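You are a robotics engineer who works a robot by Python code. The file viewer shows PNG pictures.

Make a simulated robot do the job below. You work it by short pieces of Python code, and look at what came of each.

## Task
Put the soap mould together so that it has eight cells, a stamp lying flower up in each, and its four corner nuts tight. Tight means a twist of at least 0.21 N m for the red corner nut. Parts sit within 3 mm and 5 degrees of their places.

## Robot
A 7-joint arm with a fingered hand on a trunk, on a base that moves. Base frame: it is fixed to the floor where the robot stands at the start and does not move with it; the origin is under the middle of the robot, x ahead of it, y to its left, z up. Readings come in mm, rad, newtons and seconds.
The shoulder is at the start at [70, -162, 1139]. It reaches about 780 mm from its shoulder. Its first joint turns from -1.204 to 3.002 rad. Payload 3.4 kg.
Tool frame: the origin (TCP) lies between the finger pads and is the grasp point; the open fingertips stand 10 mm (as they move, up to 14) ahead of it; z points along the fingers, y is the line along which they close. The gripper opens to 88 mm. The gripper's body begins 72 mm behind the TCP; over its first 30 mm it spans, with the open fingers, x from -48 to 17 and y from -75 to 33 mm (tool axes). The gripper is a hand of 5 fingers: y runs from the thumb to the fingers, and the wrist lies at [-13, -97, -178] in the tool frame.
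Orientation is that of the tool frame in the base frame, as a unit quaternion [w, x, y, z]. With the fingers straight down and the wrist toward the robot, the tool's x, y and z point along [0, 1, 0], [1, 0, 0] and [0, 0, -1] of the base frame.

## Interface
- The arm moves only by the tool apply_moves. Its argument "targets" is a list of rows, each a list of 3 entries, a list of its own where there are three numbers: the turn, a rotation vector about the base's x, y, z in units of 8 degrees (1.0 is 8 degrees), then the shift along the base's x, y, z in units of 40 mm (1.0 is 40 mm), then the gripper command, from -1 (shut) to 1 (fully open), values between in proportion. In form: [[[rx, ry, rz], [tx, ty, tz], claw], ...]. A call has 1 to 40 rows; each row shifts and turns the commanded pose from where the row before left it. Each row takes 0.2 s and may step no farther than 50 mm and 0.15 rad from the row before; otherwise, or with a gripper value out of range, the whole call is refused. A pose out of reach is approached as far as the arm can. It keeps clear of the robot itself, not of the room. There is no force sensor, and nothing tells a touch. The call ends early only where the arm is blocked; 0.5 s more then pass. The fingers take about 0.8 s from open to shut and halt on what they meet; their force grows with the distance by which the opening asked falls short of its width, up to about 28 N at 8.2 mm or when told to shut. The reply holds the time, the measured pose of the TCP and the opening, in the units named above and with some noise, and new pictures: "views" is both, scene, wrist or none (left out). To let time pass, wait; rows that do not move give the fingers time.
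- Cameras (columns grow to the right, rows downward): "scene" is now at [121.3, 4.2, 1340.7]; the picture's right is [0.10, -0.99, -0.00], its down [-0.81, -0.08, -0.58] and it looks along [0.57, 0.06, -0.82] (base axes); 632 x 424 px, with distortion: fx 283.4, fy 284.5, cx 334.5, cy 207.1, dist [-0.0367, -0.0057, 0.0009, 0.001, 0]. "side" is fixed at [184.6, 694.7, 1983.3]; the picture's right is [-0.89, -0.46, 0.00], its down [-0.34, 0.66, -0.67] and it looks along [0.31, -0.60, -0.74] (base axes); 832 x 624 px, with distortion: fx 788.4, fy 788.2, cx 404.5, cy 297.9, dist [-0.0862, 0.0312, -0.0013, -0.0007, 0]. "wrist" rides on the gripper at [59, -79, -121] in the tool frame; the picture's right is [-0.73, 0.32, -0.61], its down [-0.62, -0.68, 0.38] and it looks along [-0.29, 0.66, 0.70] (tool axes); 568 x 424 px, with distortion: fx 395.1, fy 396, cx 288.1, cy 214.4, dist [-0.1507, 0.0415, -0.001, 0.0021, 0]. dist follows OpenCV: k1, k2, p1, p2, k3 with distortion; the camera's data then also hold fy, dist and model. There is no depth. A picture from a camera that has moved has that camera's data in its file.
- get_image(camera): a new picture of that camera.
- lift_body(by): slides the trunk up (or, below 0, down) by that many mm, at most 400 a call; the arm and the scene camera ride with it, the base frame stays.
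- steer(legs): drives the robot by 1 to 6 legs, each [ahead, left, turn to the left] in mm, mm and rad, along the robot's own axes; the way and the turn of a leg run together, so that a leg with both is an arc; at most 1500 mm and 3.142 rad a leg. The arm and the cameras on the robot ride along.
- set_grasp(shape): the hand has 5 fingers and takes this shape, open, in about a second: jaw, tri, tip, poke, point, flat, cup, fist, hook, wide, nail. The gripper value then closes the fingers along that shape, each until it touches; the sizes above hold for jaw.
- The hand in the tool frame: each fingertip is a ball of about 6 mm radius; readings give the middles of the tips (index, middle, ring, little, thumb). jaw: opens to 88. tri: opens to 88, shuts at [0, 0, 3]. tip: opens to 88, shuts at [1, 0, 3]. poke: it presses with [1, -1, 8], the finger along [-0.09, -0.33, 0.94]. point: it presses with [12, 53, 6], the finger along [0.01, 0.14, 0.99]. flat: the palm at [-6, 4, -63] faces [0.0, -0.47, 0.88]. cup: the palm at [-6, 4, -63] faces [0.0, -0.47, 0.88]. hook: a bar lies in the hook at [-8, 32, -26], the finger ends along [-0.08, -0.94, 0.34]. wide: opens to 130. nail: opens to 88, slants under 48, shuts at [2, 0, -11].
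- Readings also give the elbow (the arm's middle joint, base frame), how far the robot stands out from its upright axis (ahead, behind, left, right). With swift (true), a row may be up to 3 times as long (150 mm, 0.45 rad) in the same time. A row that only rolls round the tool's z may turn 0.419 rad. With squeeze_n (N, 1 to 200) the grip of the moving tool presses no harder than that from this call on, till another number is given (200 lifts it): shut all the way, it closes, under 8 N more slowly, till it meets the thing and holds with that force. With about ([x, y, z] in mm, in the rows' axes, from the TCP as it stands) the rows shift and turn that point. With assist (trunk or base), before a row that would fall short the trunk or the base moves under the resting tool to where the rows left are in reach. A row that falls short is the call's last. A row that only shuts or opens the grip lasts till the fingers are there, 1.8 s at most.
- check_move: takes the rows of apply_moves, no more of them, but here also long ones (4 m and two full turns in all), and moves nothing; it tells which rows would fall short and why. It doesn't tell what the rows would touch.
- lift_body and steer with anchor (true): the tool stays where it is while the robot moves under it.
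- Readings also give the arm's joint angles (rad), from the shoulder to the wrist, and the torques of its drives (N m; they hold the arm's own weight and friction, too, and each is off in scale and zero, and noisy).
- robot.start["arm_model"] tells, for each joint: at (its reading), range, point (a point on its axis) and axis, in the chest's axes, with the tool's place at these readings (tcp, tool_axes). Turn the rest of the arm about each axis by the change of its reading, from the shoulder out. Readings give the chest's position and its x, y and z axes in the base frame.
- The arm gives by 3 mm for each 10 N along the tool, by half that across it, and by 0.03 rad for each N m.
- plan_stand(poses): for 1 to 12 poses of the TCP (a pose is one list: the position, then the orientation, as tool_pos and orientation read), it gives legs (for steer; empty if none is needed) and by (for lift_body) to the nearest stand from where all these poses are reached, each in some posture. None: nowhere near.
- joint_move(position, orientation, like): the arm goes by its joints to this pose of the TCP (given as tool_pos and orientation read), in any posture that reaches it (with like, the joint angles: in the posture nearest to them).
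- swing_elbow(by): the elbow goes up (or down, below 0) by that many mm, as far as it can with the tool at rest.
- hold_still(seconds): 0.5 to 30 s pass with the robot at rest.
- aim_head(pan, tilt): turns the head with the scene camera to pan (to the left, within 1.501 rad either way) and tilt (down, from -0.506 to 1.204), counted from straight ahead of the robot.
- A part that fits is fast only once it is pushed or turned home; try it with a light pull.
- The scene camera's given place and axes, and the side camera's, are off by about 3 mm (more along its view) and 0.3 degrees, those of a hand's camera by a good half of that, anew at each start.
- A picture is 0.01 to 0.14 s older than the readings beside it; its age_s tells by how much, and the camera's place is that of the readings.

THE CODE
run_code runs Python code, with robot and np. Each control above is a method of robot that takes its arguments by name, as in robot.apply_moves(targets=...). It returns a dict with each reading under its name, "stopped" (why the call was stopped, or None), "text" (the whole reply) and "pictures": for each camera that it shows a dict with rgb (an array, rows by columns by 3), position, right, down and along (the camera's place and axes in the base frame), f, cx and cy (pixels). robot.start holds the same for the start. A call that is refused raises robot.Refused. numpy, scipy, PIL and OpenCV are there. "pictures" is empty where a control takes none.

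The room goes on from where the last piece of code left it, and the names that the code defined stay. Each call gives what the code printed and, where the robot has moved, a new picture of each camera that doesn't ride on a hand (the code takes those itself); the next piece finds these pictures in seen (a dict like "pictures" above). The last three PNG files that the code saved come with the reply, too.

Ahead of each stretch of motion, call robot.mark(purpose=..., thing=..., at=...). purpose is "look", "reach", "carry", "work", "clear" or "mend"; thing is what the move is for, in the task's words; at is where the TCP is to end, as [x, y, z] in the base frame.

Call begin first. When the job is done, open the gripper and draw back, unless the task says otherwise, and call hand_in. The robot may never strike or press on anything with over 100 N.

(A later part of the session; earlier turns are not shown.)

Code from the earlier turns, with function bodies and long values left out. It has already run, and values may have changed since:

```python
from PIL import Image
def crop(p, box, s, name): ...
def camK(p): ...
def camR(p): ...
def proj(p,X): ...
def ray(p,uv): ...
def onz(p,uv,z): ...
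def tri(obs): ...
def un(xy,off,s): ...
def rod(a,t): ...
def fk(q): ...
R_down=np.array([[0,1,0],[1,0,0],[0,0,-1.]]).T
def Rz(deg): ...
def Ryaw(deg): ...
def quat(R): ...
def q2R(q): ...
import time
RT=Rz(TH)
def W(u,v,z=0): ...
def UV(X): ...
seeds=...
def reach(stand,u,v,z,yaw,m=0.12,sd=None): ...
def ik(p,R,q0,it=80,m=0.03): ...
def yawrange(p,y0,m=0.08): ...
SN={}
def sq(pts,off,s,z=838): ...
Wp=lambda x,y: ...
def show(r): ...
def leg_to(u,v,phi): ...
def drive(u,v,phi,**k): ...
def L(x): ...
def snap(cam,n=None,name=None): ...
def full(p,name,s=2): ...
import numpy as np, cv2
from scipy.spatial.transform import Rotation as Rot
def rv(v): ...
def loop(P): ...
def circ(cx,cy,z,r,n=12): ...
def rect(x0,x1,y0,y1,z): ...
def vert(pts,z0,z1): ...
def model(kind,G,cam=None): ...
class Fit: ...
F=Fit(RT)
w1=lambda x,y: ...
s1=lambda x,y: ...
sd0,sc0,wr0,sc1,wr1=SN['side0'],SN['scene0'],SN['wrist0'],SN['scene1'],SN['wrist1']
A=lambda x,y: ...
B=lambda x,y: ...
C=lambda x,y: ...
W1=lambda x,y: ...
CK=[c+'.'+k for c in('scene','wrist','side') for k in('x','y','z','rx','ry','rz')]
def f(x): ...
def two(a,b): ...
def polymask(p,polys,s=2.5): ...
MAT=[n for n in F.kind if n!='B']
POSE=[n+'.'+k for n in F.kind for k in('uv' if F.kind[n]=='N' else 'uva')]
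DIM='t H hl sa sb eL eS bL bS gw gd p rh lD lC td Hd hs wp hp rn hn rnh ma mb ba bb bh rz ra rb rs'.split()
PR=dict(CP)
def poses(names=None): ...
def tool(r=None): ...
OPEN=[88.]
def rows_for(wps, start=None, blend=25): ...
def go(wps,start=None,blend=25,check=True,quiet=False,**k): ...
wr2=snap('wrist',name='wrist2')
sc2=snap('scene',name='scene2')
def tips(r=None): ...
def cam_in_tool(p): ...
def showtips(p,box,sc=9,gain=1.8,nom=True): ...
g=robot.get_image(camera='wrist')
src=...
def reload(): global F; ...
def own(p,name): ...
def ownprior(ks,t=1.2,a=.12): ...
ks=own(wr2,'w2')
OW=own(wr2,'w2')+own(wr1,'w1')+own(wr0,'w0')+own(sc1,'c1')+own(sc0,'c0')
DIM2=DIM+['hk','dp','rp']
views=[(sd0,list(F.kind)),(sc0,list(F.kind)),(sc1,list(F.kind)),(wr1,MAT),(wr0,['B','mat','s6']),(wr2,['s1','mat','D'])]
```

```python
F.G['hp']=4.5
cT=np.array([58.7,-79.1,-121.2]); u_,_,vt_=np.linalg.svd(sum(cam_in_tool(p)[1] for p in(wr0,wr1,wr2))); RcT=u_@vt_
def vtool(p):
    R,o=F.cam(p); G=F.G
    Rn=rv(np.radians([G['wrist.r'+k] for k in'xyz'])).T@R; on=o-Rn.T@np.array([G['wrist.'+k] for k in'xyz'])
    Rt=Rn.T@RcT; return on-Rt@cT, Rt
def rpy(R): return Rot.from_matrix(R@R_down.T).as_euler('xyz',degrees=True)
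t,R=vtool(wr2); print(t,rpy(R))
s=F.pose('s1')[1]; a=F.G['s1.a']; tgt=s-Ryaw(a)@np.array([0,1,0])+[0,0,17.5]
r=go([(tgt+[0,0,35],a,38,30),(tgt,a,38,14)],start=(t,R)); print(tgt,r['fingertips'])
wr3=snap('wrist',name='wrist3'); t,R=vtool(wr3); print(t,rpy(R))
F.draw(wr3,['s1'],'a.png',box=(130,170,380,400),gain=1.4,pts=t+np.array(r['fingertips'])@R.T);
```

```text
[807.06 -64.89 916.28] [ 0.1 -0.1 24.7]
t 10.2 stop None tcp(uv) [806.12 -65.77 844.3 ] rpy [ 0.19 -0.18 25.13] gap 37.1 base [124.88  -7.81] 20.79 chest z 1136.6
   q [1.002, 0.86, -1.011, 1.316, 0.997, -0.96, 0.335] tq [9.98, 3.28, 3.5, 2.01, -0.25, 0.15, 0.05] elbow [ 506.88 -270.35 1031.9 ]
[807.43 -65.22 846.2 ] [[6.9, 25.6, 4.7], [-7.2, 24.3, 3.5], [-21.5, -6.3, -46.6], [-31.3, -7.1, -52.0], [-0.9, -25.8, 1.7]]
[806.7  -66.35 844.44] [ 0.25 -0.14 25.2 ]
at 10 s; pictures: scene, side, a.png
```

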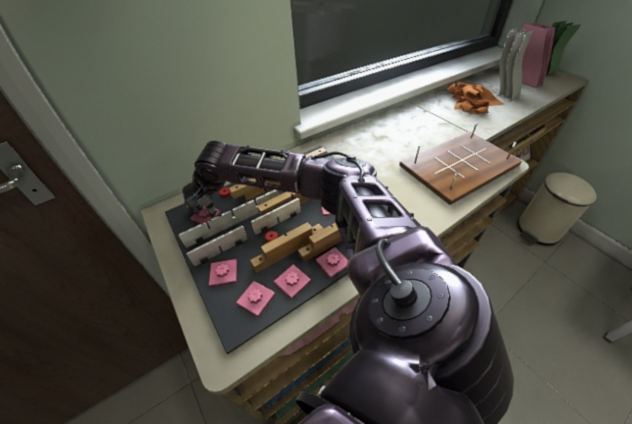

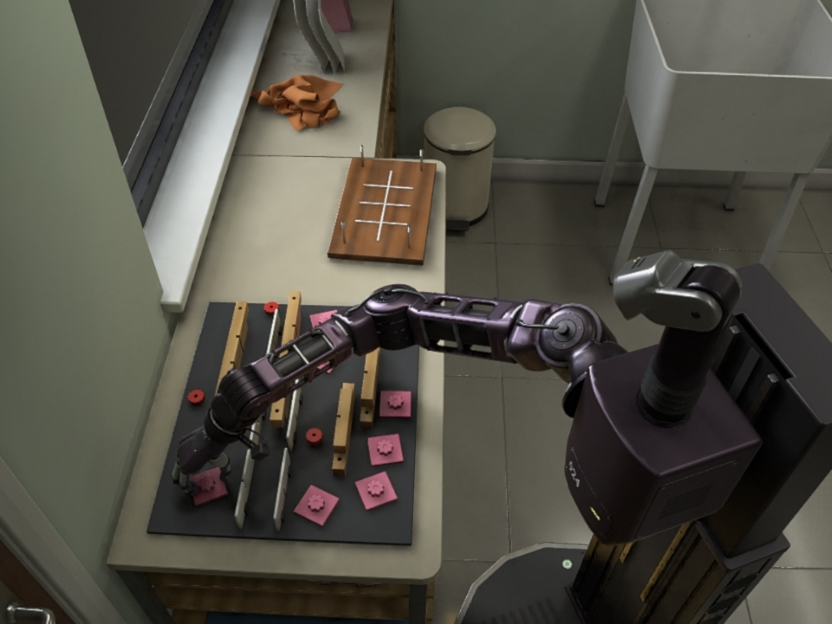

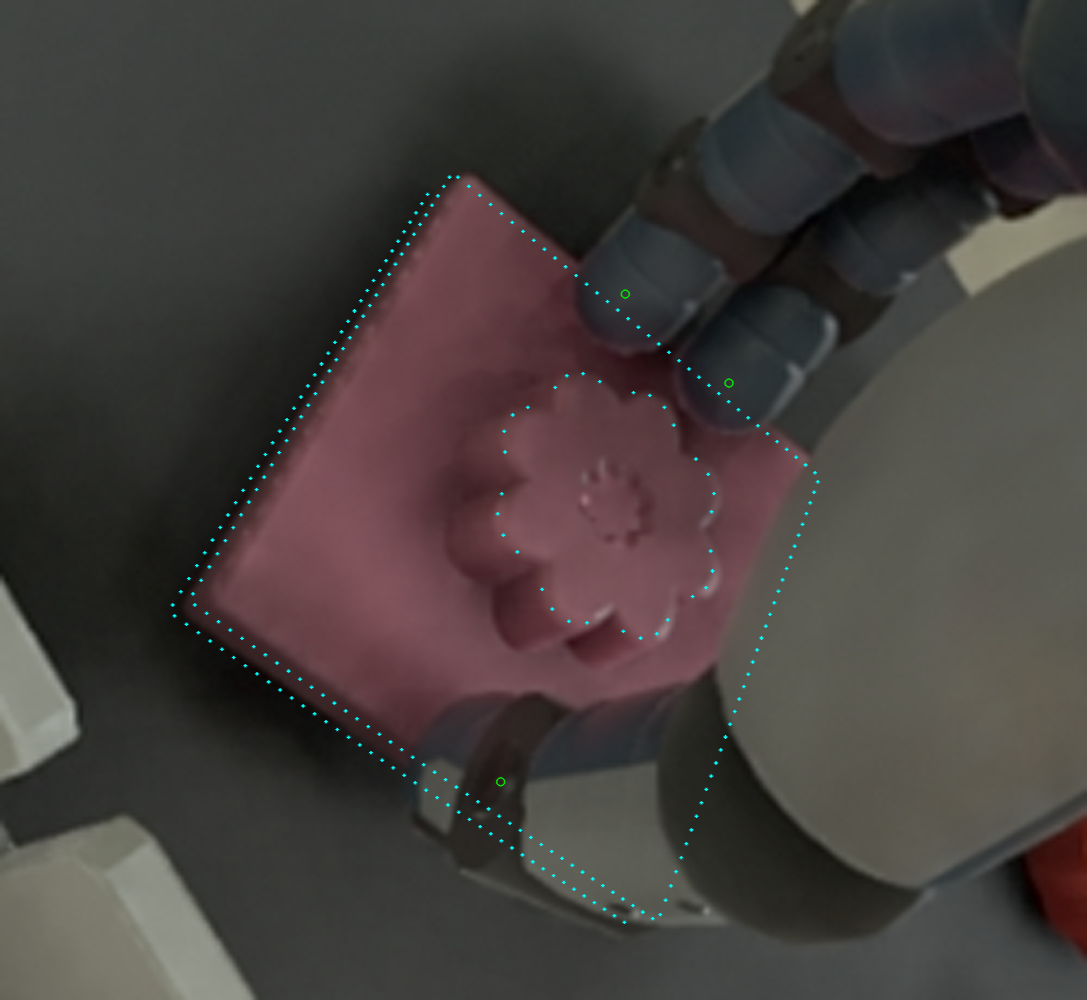

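```python
def grip(opening,n=None,rows=1):
    k={} if n is None else dict(squeeze_n=n)
    r=robot.apply_moves(targets=[[[0,0,0],[0,0,0],float(np.clip(opening/44-1,-1,1))]]*rows,views='none',**k); OPEN[0]=opening; show(r); print('   tips',r['fingertips'][:2],r['fingertips'][4]); return r
r=grip(0,8)
wr4=snap('wrist',name='wrist4'); t,R=vtool(wr4); print(t,rpy(R))
F.G['hp']=6
F.draw(wr4,['s1'],'a.png',box=(130,170,380,400),gain=1.4,pts=t+np.array(r['fingertips'])@R.T);
```

```text
t 11.4 stop None tcp(uv) [806.05 -66.17 844.6 ] rpy [ 0.15 -0.07 25.13] gap 19.4 base [124.88  -7.81] 20.79 chest z 1136.6
   q [1.004, 0.86, -1.011, 1.316, 0.997, -0.96, 0.335] tq [10.05, 2.71, 3.3, 1.88, -0.09, 0.26, 0.01] elbow [ 506.88 -270.35 1031.9 ]
   tips [[7.6, 14.0, 4.0], [-7.5, 14.7, 3.0]] [0.2, -20.5, 2.7]
[806.59 -66.92 844.75] [ 0.26 -0.09 25.13]
at 11 s; pictures: scene, side, a.png
```

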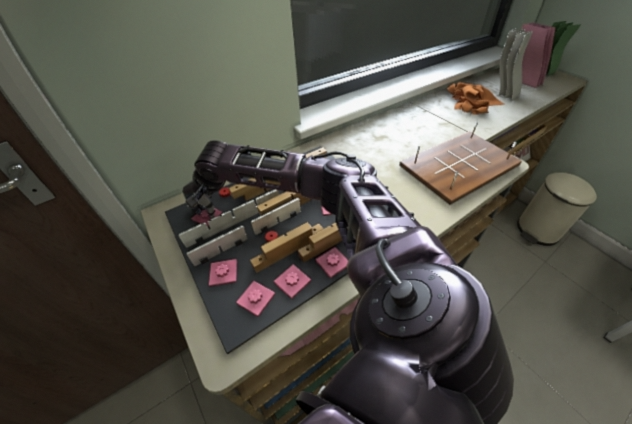

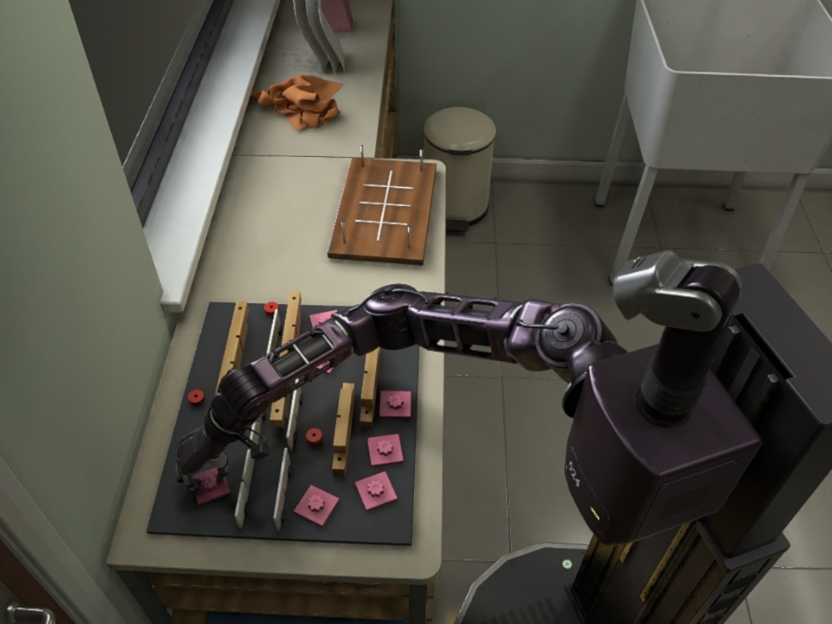

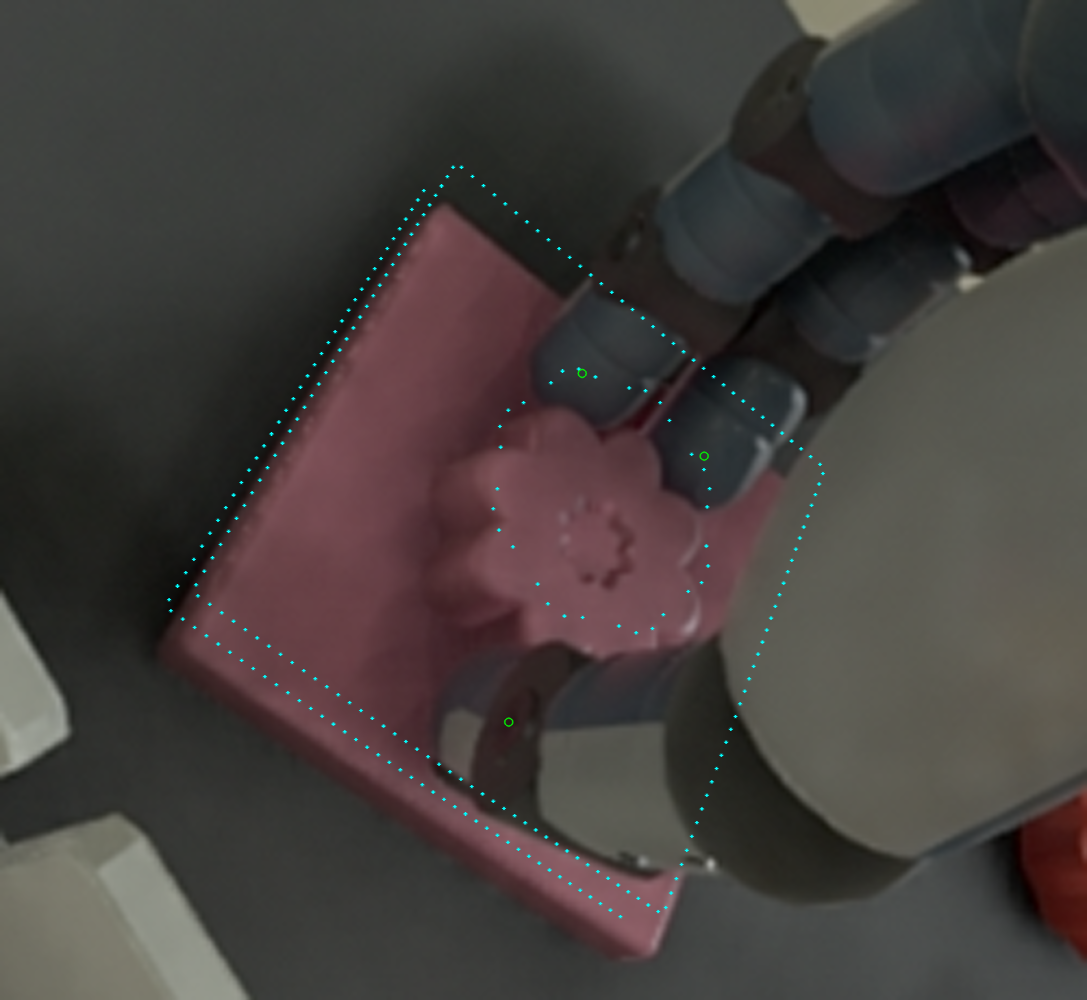

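```python
def ftri(obs):
    A_=np.zeros((3,3)); b=np.zeros(3)
    for p,uv in obs:
        o,d=F.ray(p,uv); M=np.eye(3)-np.outer(d[0],d[0]); A_+=M; b+=M@o
    X=np.linalg.solve(A_,b); return X,[(F.proj(p,X)[0]-uv).round(1) for p,uv in obs]
def onplane_tool(p,uv,axis,val):
    t,R=vtool(p); o,d=F.ray(p,uv); o=(o-t)@R; d=d@R; return o+d*((val-o[axis])/d[:,axis])[:,None]
s_=1300/568
print('index back',onplane_tool(wr2,[un(q,(0,0),s_) for q in [(615,505),(660,448),(690,440),(745,375),(800,358),(880,320),(940,312)]],0,9))
print('thumb back',onplane_tool(wr2,[un(q,(0,0),s_) for q in [(502,850),(560,882),(625,897),(700,892),(780,860),(960,765)]],0,0))
sd1=SN['side1']
t,R=tool(sc1['state'])
for q in F.proj(sc1,t+np.array([[-21,-6,-44],[-21,10,-30],[-21,20,-30],[-21,0,-30]])@R.T): print(q)
def gridtool(p,box,sc,x,name):
    t,R=tool(p['state']); im=F.draw(p,[],None,box=box,sc=sc,gain=2,occ=[])
    for y in range(-60,61,20):
        for z in range(-80,1,20):
            q=((F.proj(p,t+R@[x,y,z])[0]-box[:2]+.5)*sc-.5).astype(int); cv2.circle(im,tuple(q.tolist()),3,(0,255,0) if y else (255,0,0),-1)
    Image.fromarray(im).save(name)
gridtool(sc1,(290,60,380,150),10,-24,'b.png'); gridtool(sd1,(290,200,400,300),9,-24,'c.png')
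robot.mark(purpose='carry',thing='stamp',at=L(W(590,-847,858)))
p0,R0=tool()
r=go([(p0+[0,0,50],None,None,22),((740,-130,985),0,None,42)])
wr5=snap('wrist',name='wrist5'); full(wr5,'a.png')
```

```text
index back [[  9.    39.69  14.54]
 [  9.    52.48   5.91]
 [  9.    46.64  -6.96]
 [  9.    59.36 -18.18]
 [  9.    50.01 -36.44]
 [  9.    44.03 -56.31]
 [  9.    33.9  -69.62]]
thumb back [[ -0.   -34.02  12.38]
 [  0.   -41.16 -10.68]
 [  0.   -44.36 -28.07]
 [  0.   -44.66 -42.46]
 [  0.   -41.99 -54.03]
 [  0.   -35.03 -75.05]]
[339.36  99.28]
[331.31 104.93]
[326.44 103.51]
[336.26 106.37]
t 13.5 stop None tcp(uv) [ 738.34 -133.62  984.4 ] rpy [ 0.04  0.16 -0.03] gap 19.6 base [124.88  -7.81] 20.79 chest z 1140.9
   q [1.304, 1.182, -1.15, 1.838, 0.983, -1.403, 0.986] tq [8.78, 1.2, 4.54, 0.33, -0.6, 0.3, -0.01] elbow [ 478.52 -343.64 1115.2 ]
at 14 s; pictures: scene, side, b.png, c.png, a.png
```

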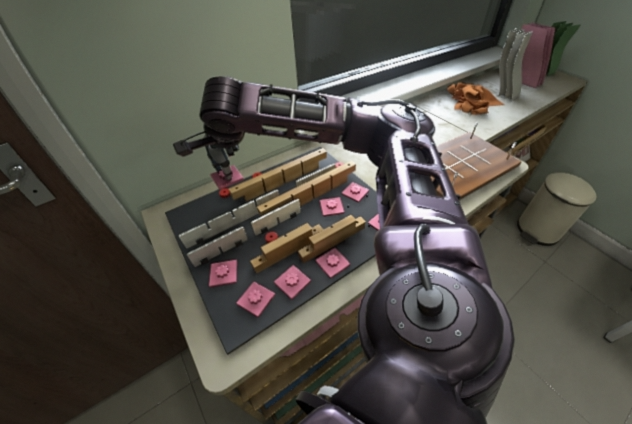

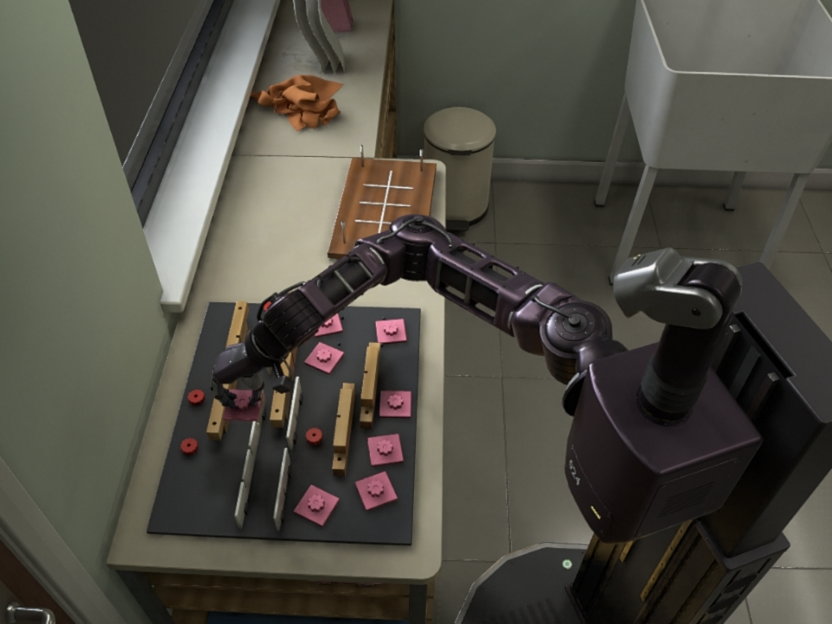

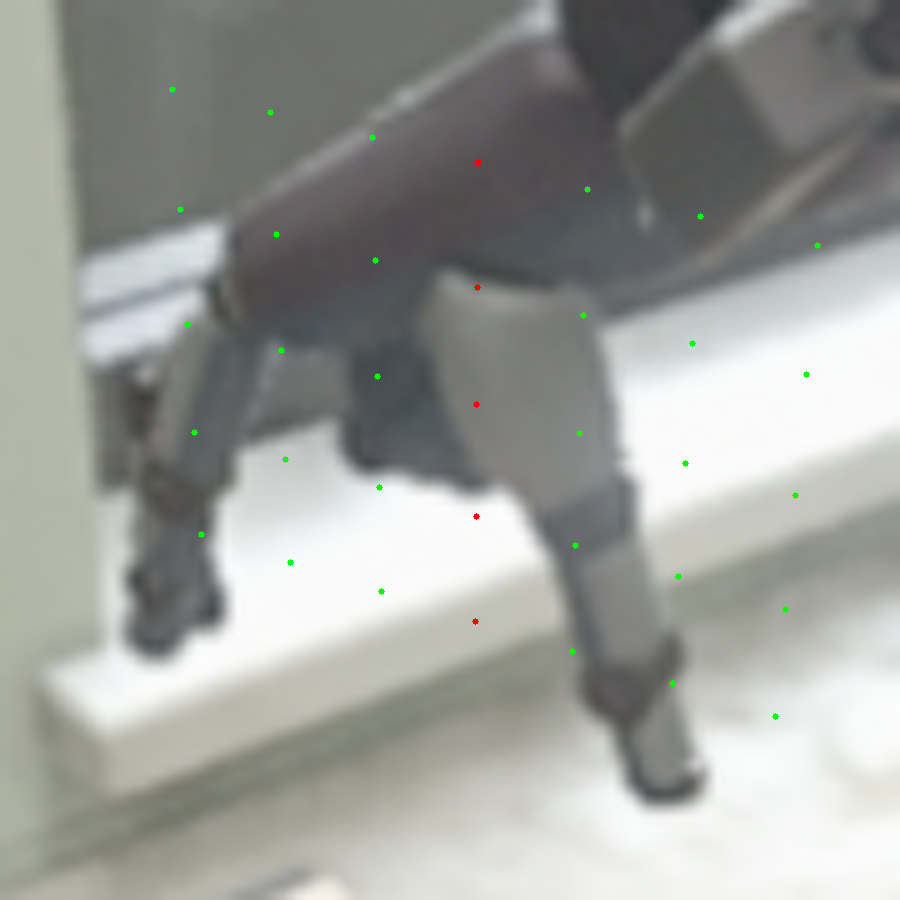

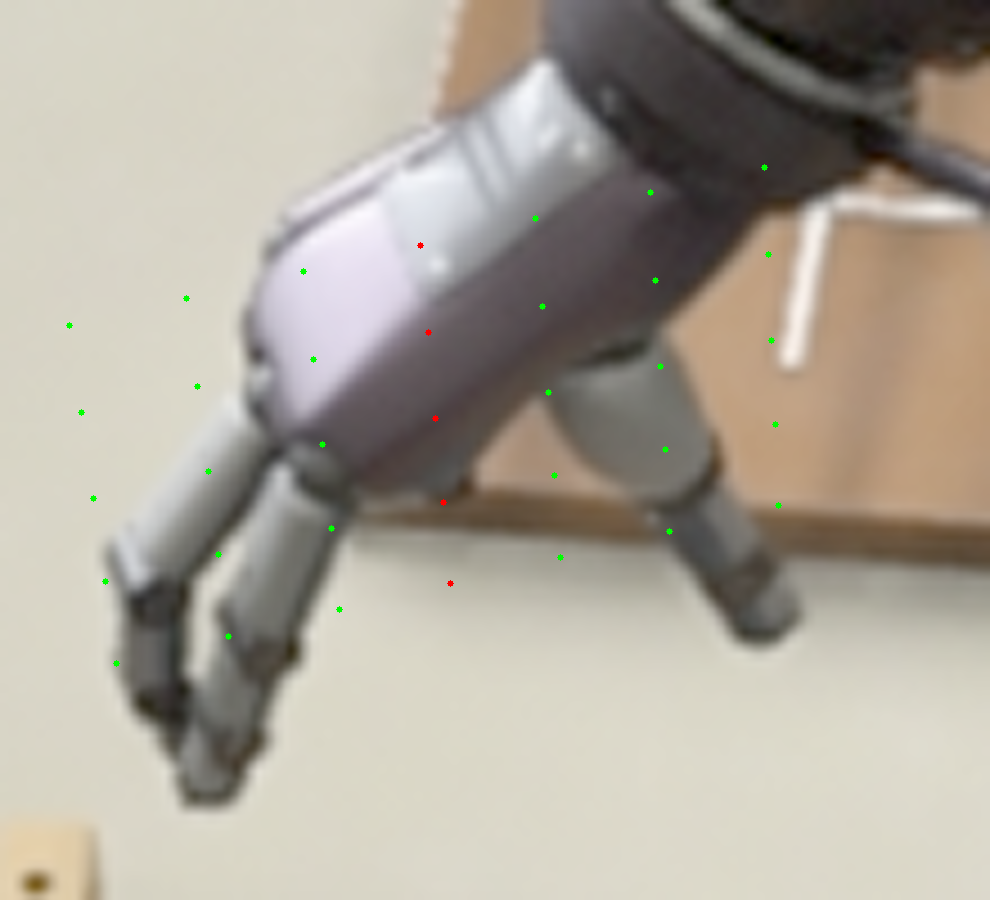

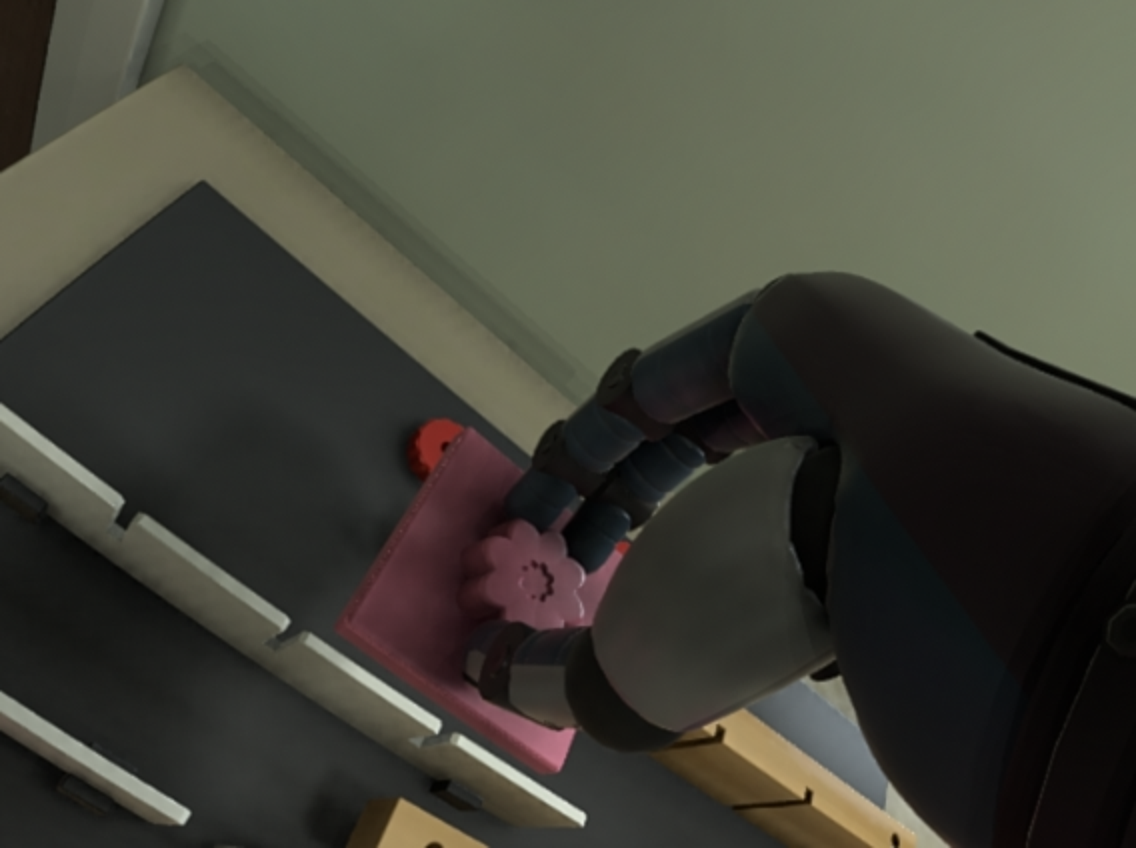

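```python
def margin(stand,u,v,z,yaw):
    bu,bv,phi,dz=stand
    p=Rz(-phi)@np.array([u-bu,v-bv,z-1139-dz]); R=Ryaw(yaw-phi)
    for m in (.25,.15,.05):
        for s in seeds[:2]:
            q,ok=ik(p,R,s,m=m,it=40)
            if ok: return m
    return 0
tests=dict(s2=(626,-38,846,65),s3=(534,-68,846,25),s3b=(534,-68,846,70),s4=(523,-145,846,56),s5=(510,-238,846,46),s6=(526,-402,846,9),s6h=(526,-402,930,9),s7=(645,-335,846,64),s8=(651,-418,846,-73),s8b=(651,-418,846,62),
 FR=(579,-847,858,-94),FRh=(579,-847,930,-94),NR=(519,-842,858,-4),NRb=(519,-842,858,-49),NL=(533,-663,858,-4),NLh=(533,-663,940,-4),FL=(592,-667,858,-4),M=(528,-723,858,-49),M2=(584,-787,858,-94))
t0=time.time()
for phi,su in ((0,205),(20,205),(20,250)):
  for sv in (-400,-460):
    for dz in (100,170):
      sh=Rz(phi)@np.array([70,-160,0]); st=(su-sh[0],sv-sh[1],phi,dz)
      ms={k:margin(st,*t) for k,t in tests.items()}
      print(np.round(st),'fail',[k for k in ms if ms[k]==0],'tight',[k for k in ms if ms[k]==.05])
print(time.time()-t0)
```

```text
[ 135. -240.    0.  100.] fail [] tight ['s6h']
[ 135. -240.    0.  170.] fail ['FR'] tight []
[ 135. -300.    0.  100.] fail [] tight ['s2', 's6h', 's8']
[ 135. -300.    0.  170.] fail ['s2'] tight []
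[  84. -274.   20.  100.] fail [] tight ['s6h']
[  84. -274.   20.  170.] fail ['FR', 'NR'] tight []
[  84. -334.   20.  100.] fail [] tight ['s6h', 's8', 'NR']
[  84. -334.   20.  170.] fail ['s2'] tight []
[ 129. -274.   20.  100.] fail ['s6h'] tight ['s8']
[ 129. -274.   20.  170.] fail [] tight []
[ 129. -334.   20.  100.] fail ['s6h'] tight ['s6', 's8']
[ 129. -334.   20.  170.] fail [] tight ['s6h']
3.8125083446502686
at 14 s; pictures: none, as the robot has not moved
```

```python
def cell(i,j):  # i: -1 near, +1 far ; j: 0 (left) .. 3 (right)
    R,t=F.pose('B'); return t+R@np.array([30*i,90-60*j,0])
robot.mark(purpose='carry',thing='stamp',at=L(W(*(cell(1,3)+[0,0,16]))))
r=drive(132,-285,20)
r=show(robot.lift_body(by=165,anchor=True))
aB=F.G['B.a']; c=cell(1,3)
r=go([((640,-640,985),-45,None),(c+[0,0,105],aB-90,None)])
wr6=snap('wrist',name='wrist6'); sc6=snap('scene',name='scene6'); sd6=snap('side',name='side6')
F.draw(wr6,['B'],'a.png',gain=1.2,occ=['B']);
```

```text
t 15.9 stop None tcp(uv) [ 742.55 -418.84  983.9 ] rpy [ 0.    0.41 -1.43] gap 19.7 base [ 136.52 -277.63] 19.53 chest z 1140.6
   q [1.304, 1.182, -1.15, 1.836, 0.984, -1.403, 0.983] tq [8.89, 1.52, 4.56, 0.8, -0.6, 0.21, 0.07] elbow [ 477.28 -622.55 1114.3 ]
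t 19.0 stop None tcp(uv) [ 743.02 -418.07  983.5 ] rpy [-0.09  0.35 -1.43] gap 18.9 base [ 136.57 -277.76] 19.53 chest z 1305.6
   q [0.983, 1.119, -1.285, 1.71, 0.686, -1.04, 1.173] tq [9.56, 3.57, 4.58, 1.59, -0.45, 0.13, 0.01] elbow [ 472.99 -612.15 1225.6 ]
t 23.0 stop None tcp(uv) [ 577.56 -847.43  945.6 ] rpy [  0.15   0.2  -94.23] gap 18.9 base [ 136.57 -277.76] 19.53 chest z 1306.3
   q [0.607, 1.581, -1.381, 1.227, 1.091, -0.984, 2.014] tq [3.52, 7.95, 2.8, -2.2, -0.58, -0.1, 0.05] elbow [ 372.92 -692.59 1288.4 ]
at 23 s; pictures: scene, side, a.png
```

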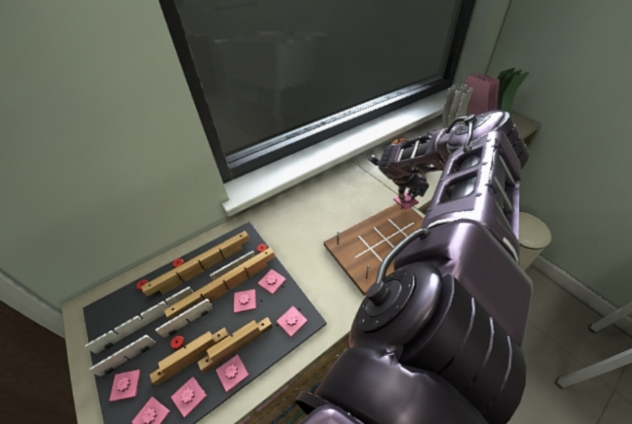

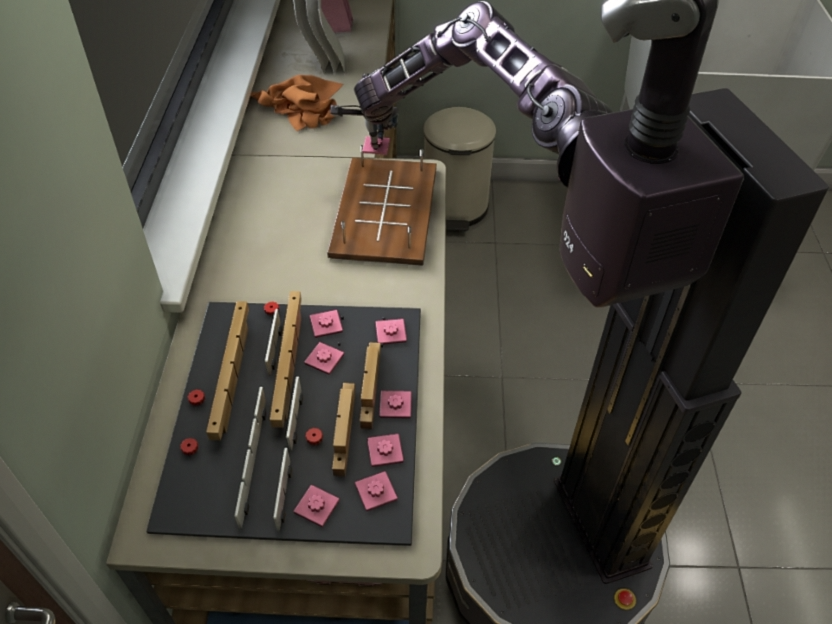

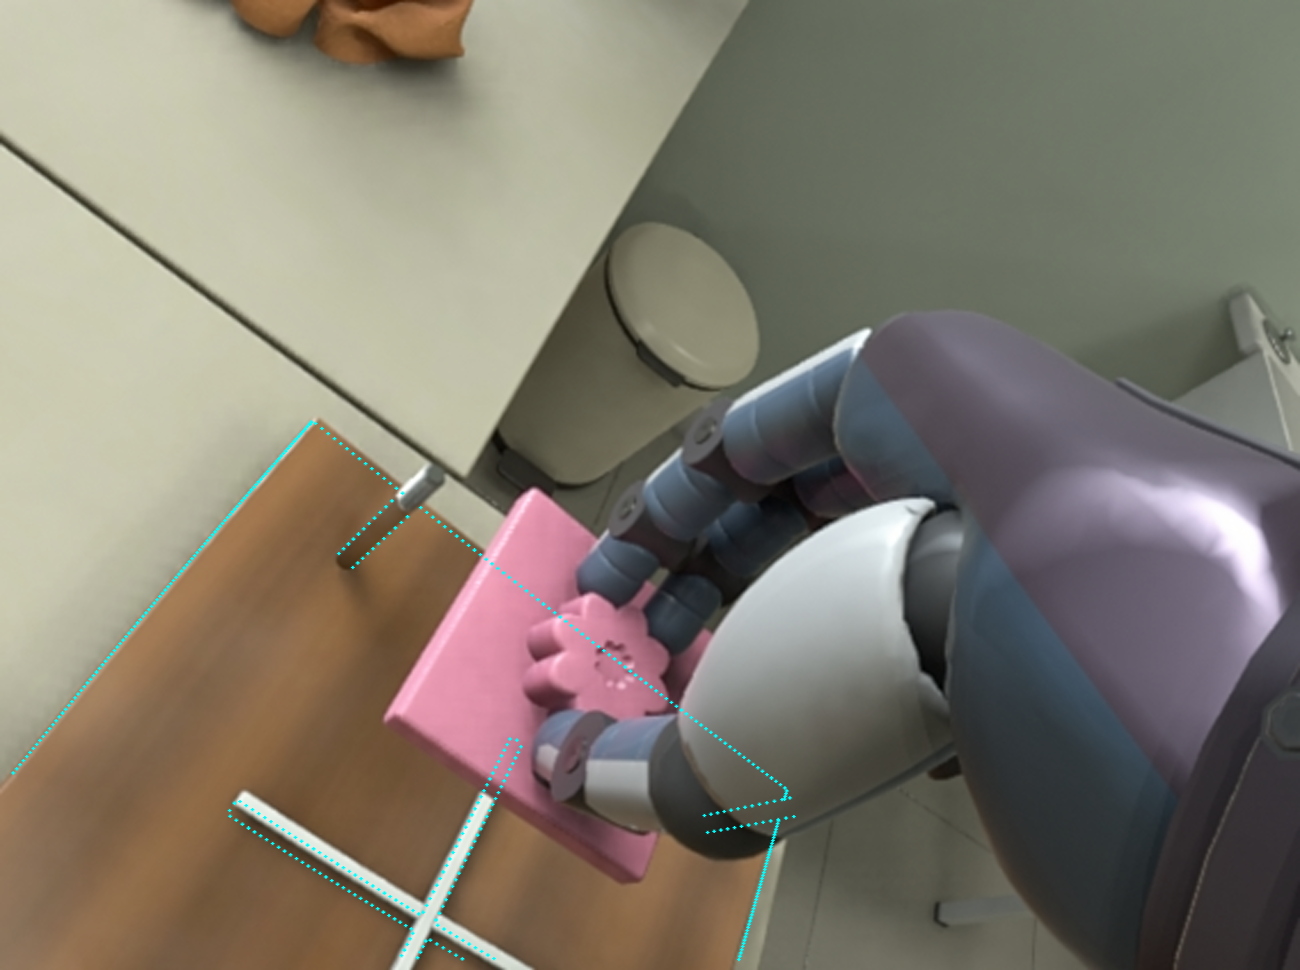

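```python
Image.fromarray(F.draw(wr6,[],None,box=(90,320,250,424),sc=8,gain=1.0,occ=[])).save('a.png')
Image.fromarray(F.draw(wr6,[],None,box=(125,175,225,265),sc=10,gain=1.0,occ=[])).save('b.png')
Image.fromarray(F.draw(wr6,[],None,box=(155,200,325,400),sc=5,gain=1.0,occ=[])).save('c.png')
```

```text
at 23 s; pictures: a.png, b.png, c.png
```

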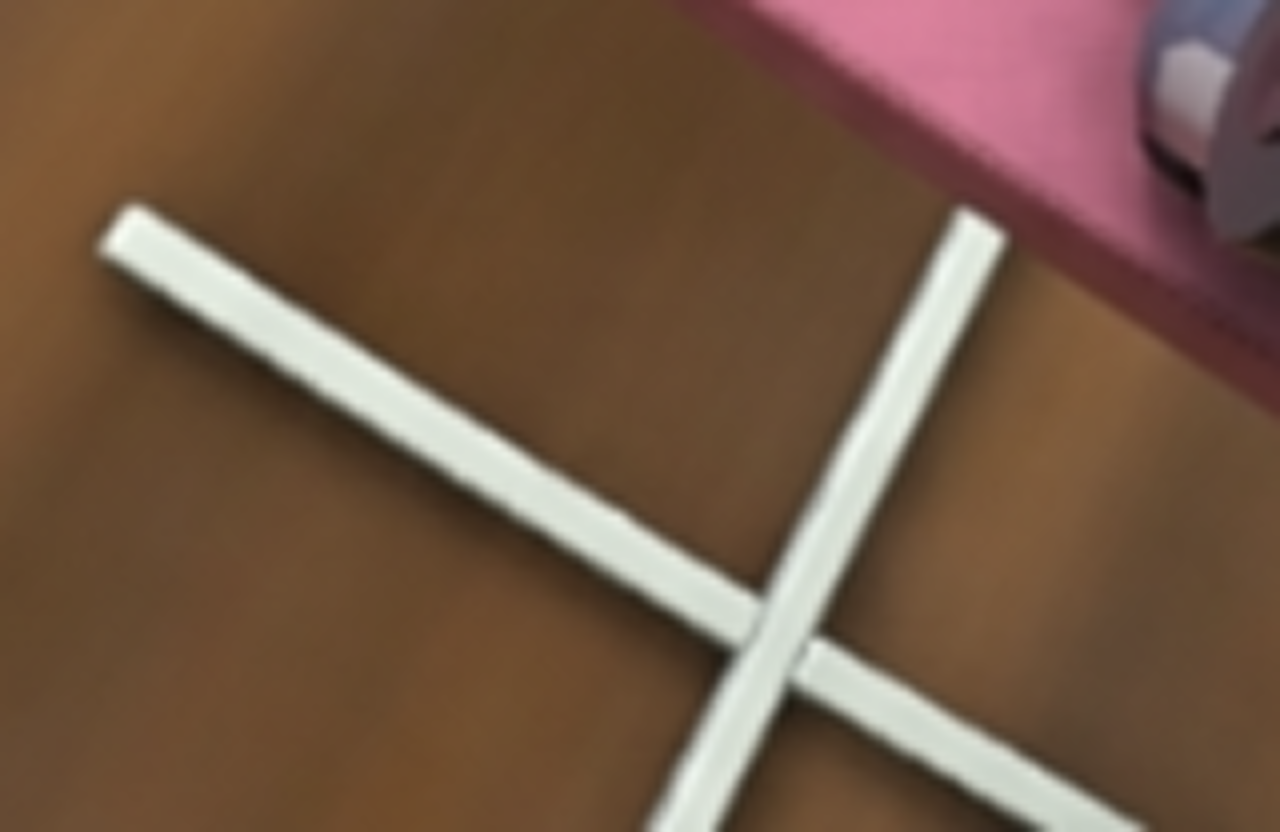

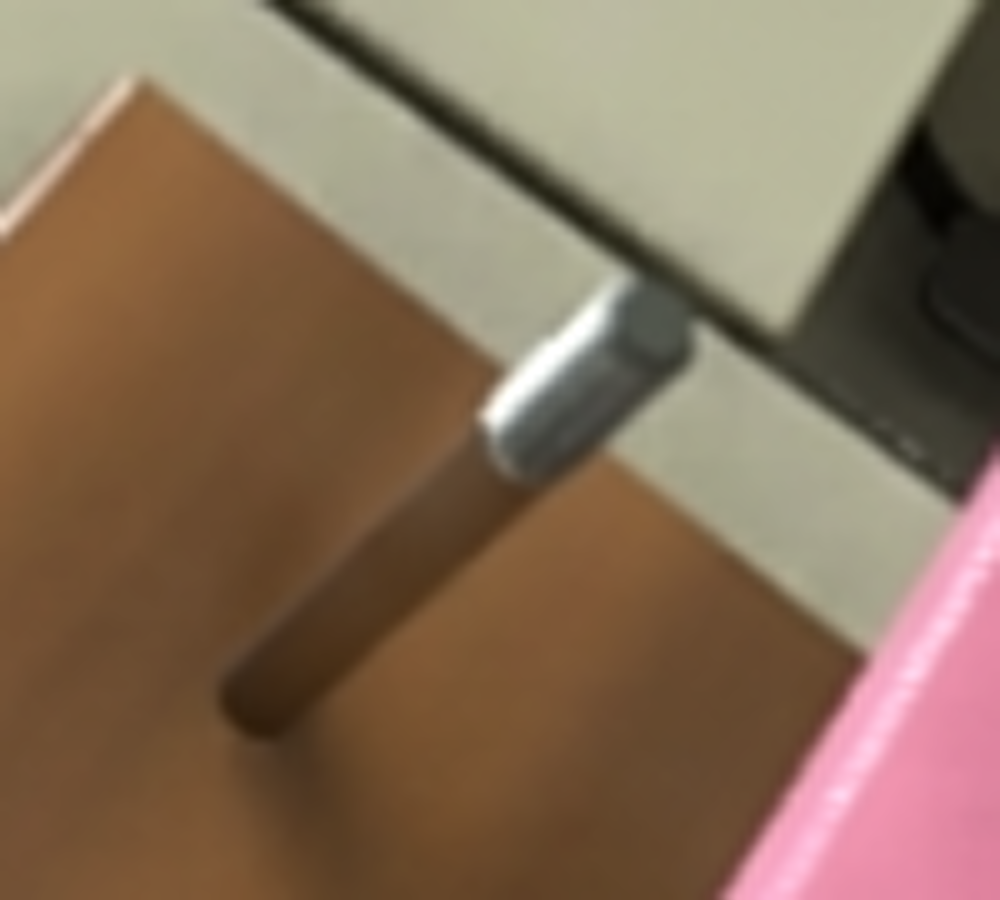

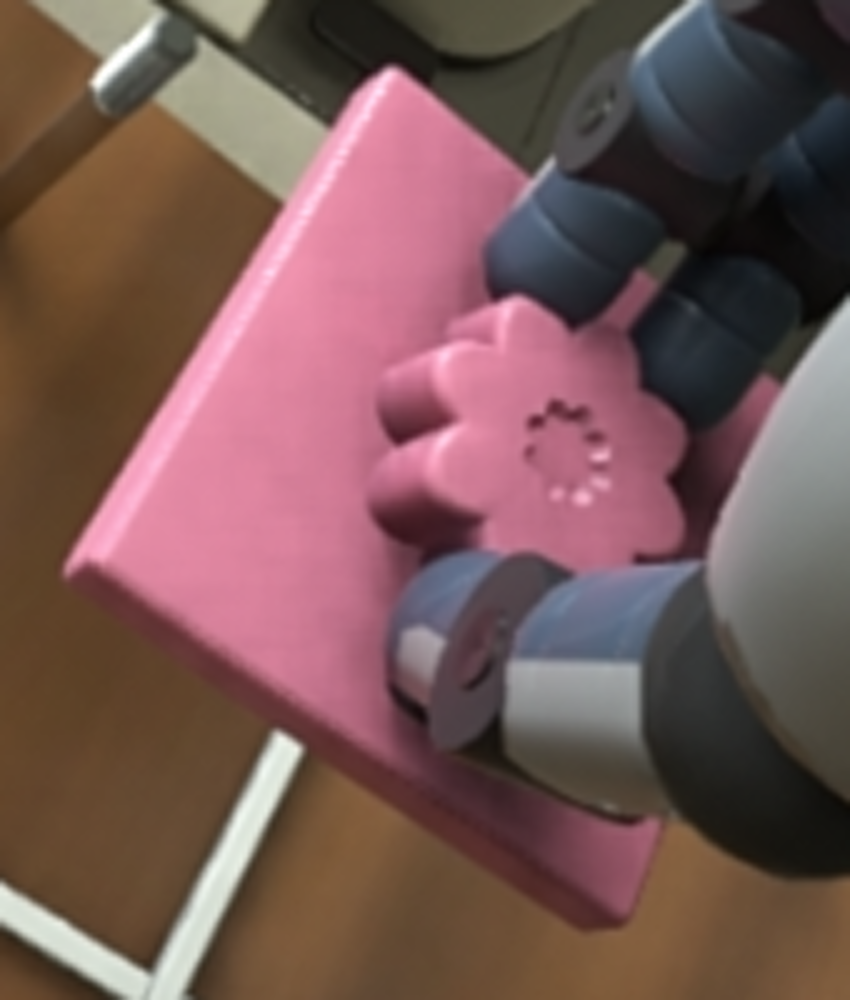

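```python
def set_pose(n,R,t):
    q=Rot.from_matrix(R).as_quat(); a=2*np.degrees(np.arctan2(q[2],q[3])); a=(a+180)%360-180
    w=np.degrees(Rot.from_matrix(Rz(-a)@R).as_rotvec()); z0=F.G[F.on[n]] if F.on.get(n) else 0
    F.G.update({n+'.u':float(t[0]),n+'.v':float(t[1]),n+'.z':float(t[2]-z0),n+'.a':float(a),n+'.rx':float(w[0]),n+'.ry':float(w[1])})
def six(n): return [n+'.'+k for k in('u','v','z','a','rx','ry')]
HELD={}
def in_tool(n,p):
    t,R=vtool(p); Ro,to=F.pose(n); return R.T@Ro,(to-t)@R
def put_held(n,p):
    t,R=vtool(p); Rh,th=HELD[n]; set_pose(n,R@Rh,t+R@th)
HAND_ST=[[(572,580),(610,490),(690,410),(865,322),(950,305),(1300,440),(1300,970),(1060,970),(960,790),(770,865),(690,860),(650,835),(555,805),(528,755),(555,708),(675,712),(690,660),(650,635),(640,595),(600,600)]]
def handmask(p,polys): polymask(p,polys,1300/568)
F.G.update(rz=3,rw=3)
ks=own(wr6,'w6'); handmask(wr6,HAND_ST)
HELD['s1']=(R_down.T@np.eye(3),np.array([0,-1.8,16.])); put_held('s1',wr6)
F.solve([(wr6,['s1'],['s1'])],six('s1'),rads=(8,5,3,2,1.5),prior={k:(F.G[k],3) for k in six('s1')})
HELD['s1']=in_tool('s1',wr6); print('in hand',HELD['s1'][1],np.degrees(Rot.from_matrix(R_down@HELD['s1'][0]).as_rotvec()),{k:round(v,2) for k,v in F.sd.items()})
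F.solve([(wr6,['B'],['B','s1'])],ks,rads=(6,4,2),prior=ownprior(ks,3,.2)); print(np.array([F.G[k] for k in ks])); put_held('s1',wr6)
F.draw(wr6,['B','s1'],'a.png',box=(0,170,360,424),occ=['B','s1']);
```

```text
wrist 107 med|r| 0.15 inl 0.84
in hand [ 0.69 -1.24 16.14] [ 1.52 -3.09  0.43] {'s1.u': np.float64(0.1), 's1.v': np.float64(0.16), 's1.z': np.float64(0.26), 's1.a': np.float64(0.14), 's1.rx': np.float64(0.31), 's1.ry': np.float64(0.36)}
   wrist 213 med|r| 0.09 inl 0.83
[-0.61  0.06  2.98 -0.08 -0.34  0.03]
at 23 s; pictures: a.png
```

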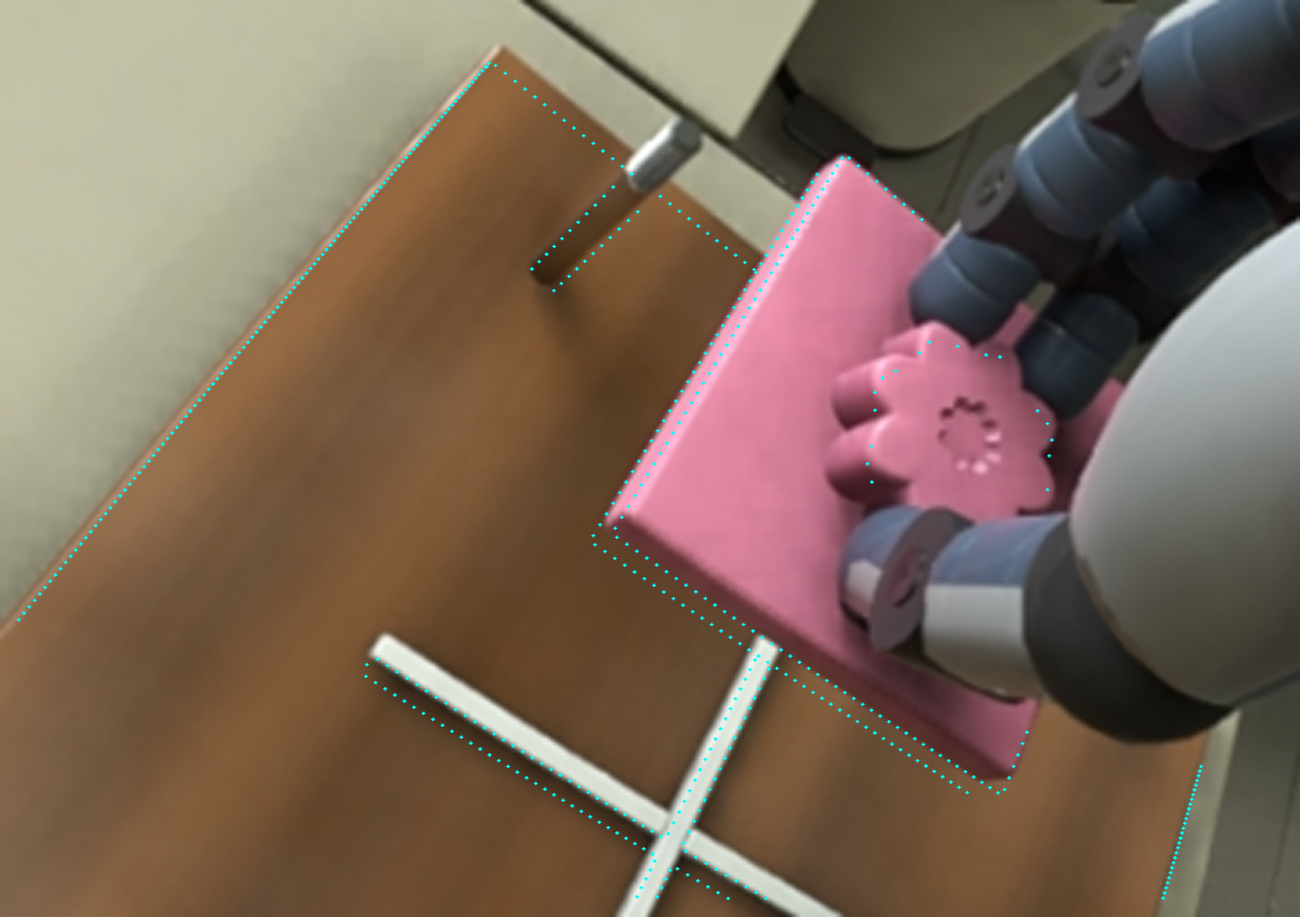

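```python
src=src.replace("""        for s in(-1,1):
            E+=[((s*w,ys[i],z)""","""        Bx+=[(-w,w,-G['rb'],G['rb'],-1,z)]+[(-G['ra'],G['ra'],g-w,g+w,-1,z) for g in(-G['p'],0,G['p'])]
        for s,z in((-1,z),(1,z),(-1,0),(1,0)):
            E+=[((s*w,ys[i],z)""")
src=src.replace("E+=vert([c+n,c-n],3,G['hst']-16);","E+=vert([c+n,c-n],3,G['hst']-16)+vert([c+n*G['rt']/G['rs'],c-n*G['rt']/G['rs']],G['hst']-11,G['hst']-2);")
src=src.replace("""            near=((dn>.3)&(dn<sep)&(dt<step*.7)&(np.abs(AN@m['n'].T).T>.9)).any(1)
""","""            par=(dt<step*.7)&(np.abs(AN@m['n'].T).T>.9)&(dn>.3); near=(par&(dn<sep)).any(1)
            ok&=~(par&(np.abs((dd*m['n'][:,None]).sum(2)-off[:,None])<np.abs(off)[:,None]-.1)).any(1)
""")
src=src.replace("    def res1(","""    def search(s,p,names,ranges,occ=None,step=4,rad=22,sat=12,N=150000):
        S=s.samples(p,names,occ,step); ds=np.arange(-rad,rad+.01,.5); keys=list(ranges); GG=[];JJ=[]; img=p['img']
        for n,m in S.items():
            Q=m['uv'][:,None]+m['n'][:,None]*ds[None,:,None]
            pr=np.stack([sum(map_coordinates(img[...,c],[Q[...,1]+tt*m['tg'][:,1:],Q[...,0]+tt*m['tg'][:,:1]],order=1,mode='nearest') for tt in(-1.5,0,1.5))/3 for c in range(3)],-1)
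            g=np.linalg.norm(gaussian_filter(pr,(0,1.6,0),order=(0,1,0),mode='nearest'),axis=2)*2
            pk=np.zeros_like(g); pk[:,1:-1]=np.where((g[:,1:-1]>=g[:,:-2])&(g[:,1:-1]>g[:,2:]),g[:,1:-1]**2/(g[:,1:-1]**2+sat**2),0)
            GG.append(gaussian_filter(pk,(0,1.6))*4); m['meas']=m['uv']; J=[]
            for k in keys:
                v=s.G[k]; s.G[k]=v+.05; J.append(s.res1(p,n,m,s.G,s.cam(p))/.05); s.G[k]=v
            JJ.append(np.array(J).T)
        g=np.vstack(GG).astype(np.float32);J=np.vstack(JJ).astype(np.float32); w=np.array([ranges[k] for k in keys]); rg=np.random.default_rng(0); ar=np.arange(len(g))
        def sc(D):
            out=[]
            for i in range(0,len(D),10000):
                j=np.clip(((D[i:i+10000].astype(np.float32)@J.T+rad)*2+.5).astype(np.int32),0,len(ds)-1); out.append(g[ar,j].mean(1))
            return np.concatenate(out)-.004*((D/w)**2).sum(1)
        D=rg.uniform(-1,1,(N//3,len(keys)))*w; v=sc(D)
        for f in(.2,.1,.05,.025):
            top=D[np.argsort(-v)[:150]]; D=np.vstack([top,np.repeat(top,N//1200,0)+rg.normal(size=(150*(N//1200),len(keys)))*w*f]); v=sc(D)
        for k,d in zip(keys,D[v.argmax()]): s.G[k]=float(s.G[k]+d)
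        return float(v.max())
    def res1(""")
reload(); F.G.update(rt=3,hst=60,hp=5,rz=2.5,rw=3.2)
for k in ks: F.G[k]=0.
t0=time.time()
print(F.search(wr6,['B'],dict(zip(ks,[4,4,4,.15,.15,.5])),occ=['B','s1']),np.array([F.G[k] for k in ks]))
F.solve([(wr6,['B'],['B','s1'])],ks+['rz','rw','ba','bb','ra','rs','rt'],rads=(2.5,1.5,1.5),prior={**ownprior(ks,3,.15),'rz':(2.5,1),'rw':(3,1),'ba':(98.9,.5),'bb':(158.9,.5),'ra':(56,1),'rs':(2.5,.3),'rt':(3,.3)}); print(np.array([F.G[k] for k in ks]),{k:round(F.G[k],2) for k in('rz','rw','ba','bb','ra','rs','rt')})
HELD['s1']=(R_down.T@np.eye(3),np.array([0,-1.8,15.5])); put_held('s1',wr6)
print(F.search(wr6,['s1'],dict(zip(six('s1'),[3,3,3,3,4,4])),occ=['s1']))
F.solve([(wr6,['s1'],['s1'])],six('s1')+['hp','hk'],rads=(2.5,1.5,1.5),prior={k:(F.G[k],2) for k in six('s1')+['hp','hk']},step=3)
def held_report(n,p):
    HELD[n]=in_tool(n,p); print(n,'in hand',HELD[n][1],'rot',np.degrees(Rot.from_matrix(R_down@HELD[n][0]).as_rotvec()))
held_report('s1',wr6); print(F.G['hp'],F.G['hk'],time.time()-t0)
F.draw(wr6,['B','s1'],'a.png',box=(0,170,360,424),occ=['B','s1']);
```

```text
0.7326189184690883 [ 0.56  3.29  2.44  0.02 -0.13  0.06]
   wrist 258 med|r| 0.06 inl 0.95
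[ 0.32  3.17  1.77  0.04 -0.11  0.04] {'rz': 2.24, 'rw': 3.36, 'ba': 98.65, 'bb': 158.64, 'ra': 56.06, 'rs': 2.56, 'rt': 2.99}
0.4780584810245446
   wrist 175 med|r| 0.14 inl 0.88
s1 in hand [ 0.39  0.66 17.23] rot [ 1.2   0.26 -0.11]
5.64719385241588 15.33965413784625 1.7016355991363525
at 23 s; pictures: a.png
```

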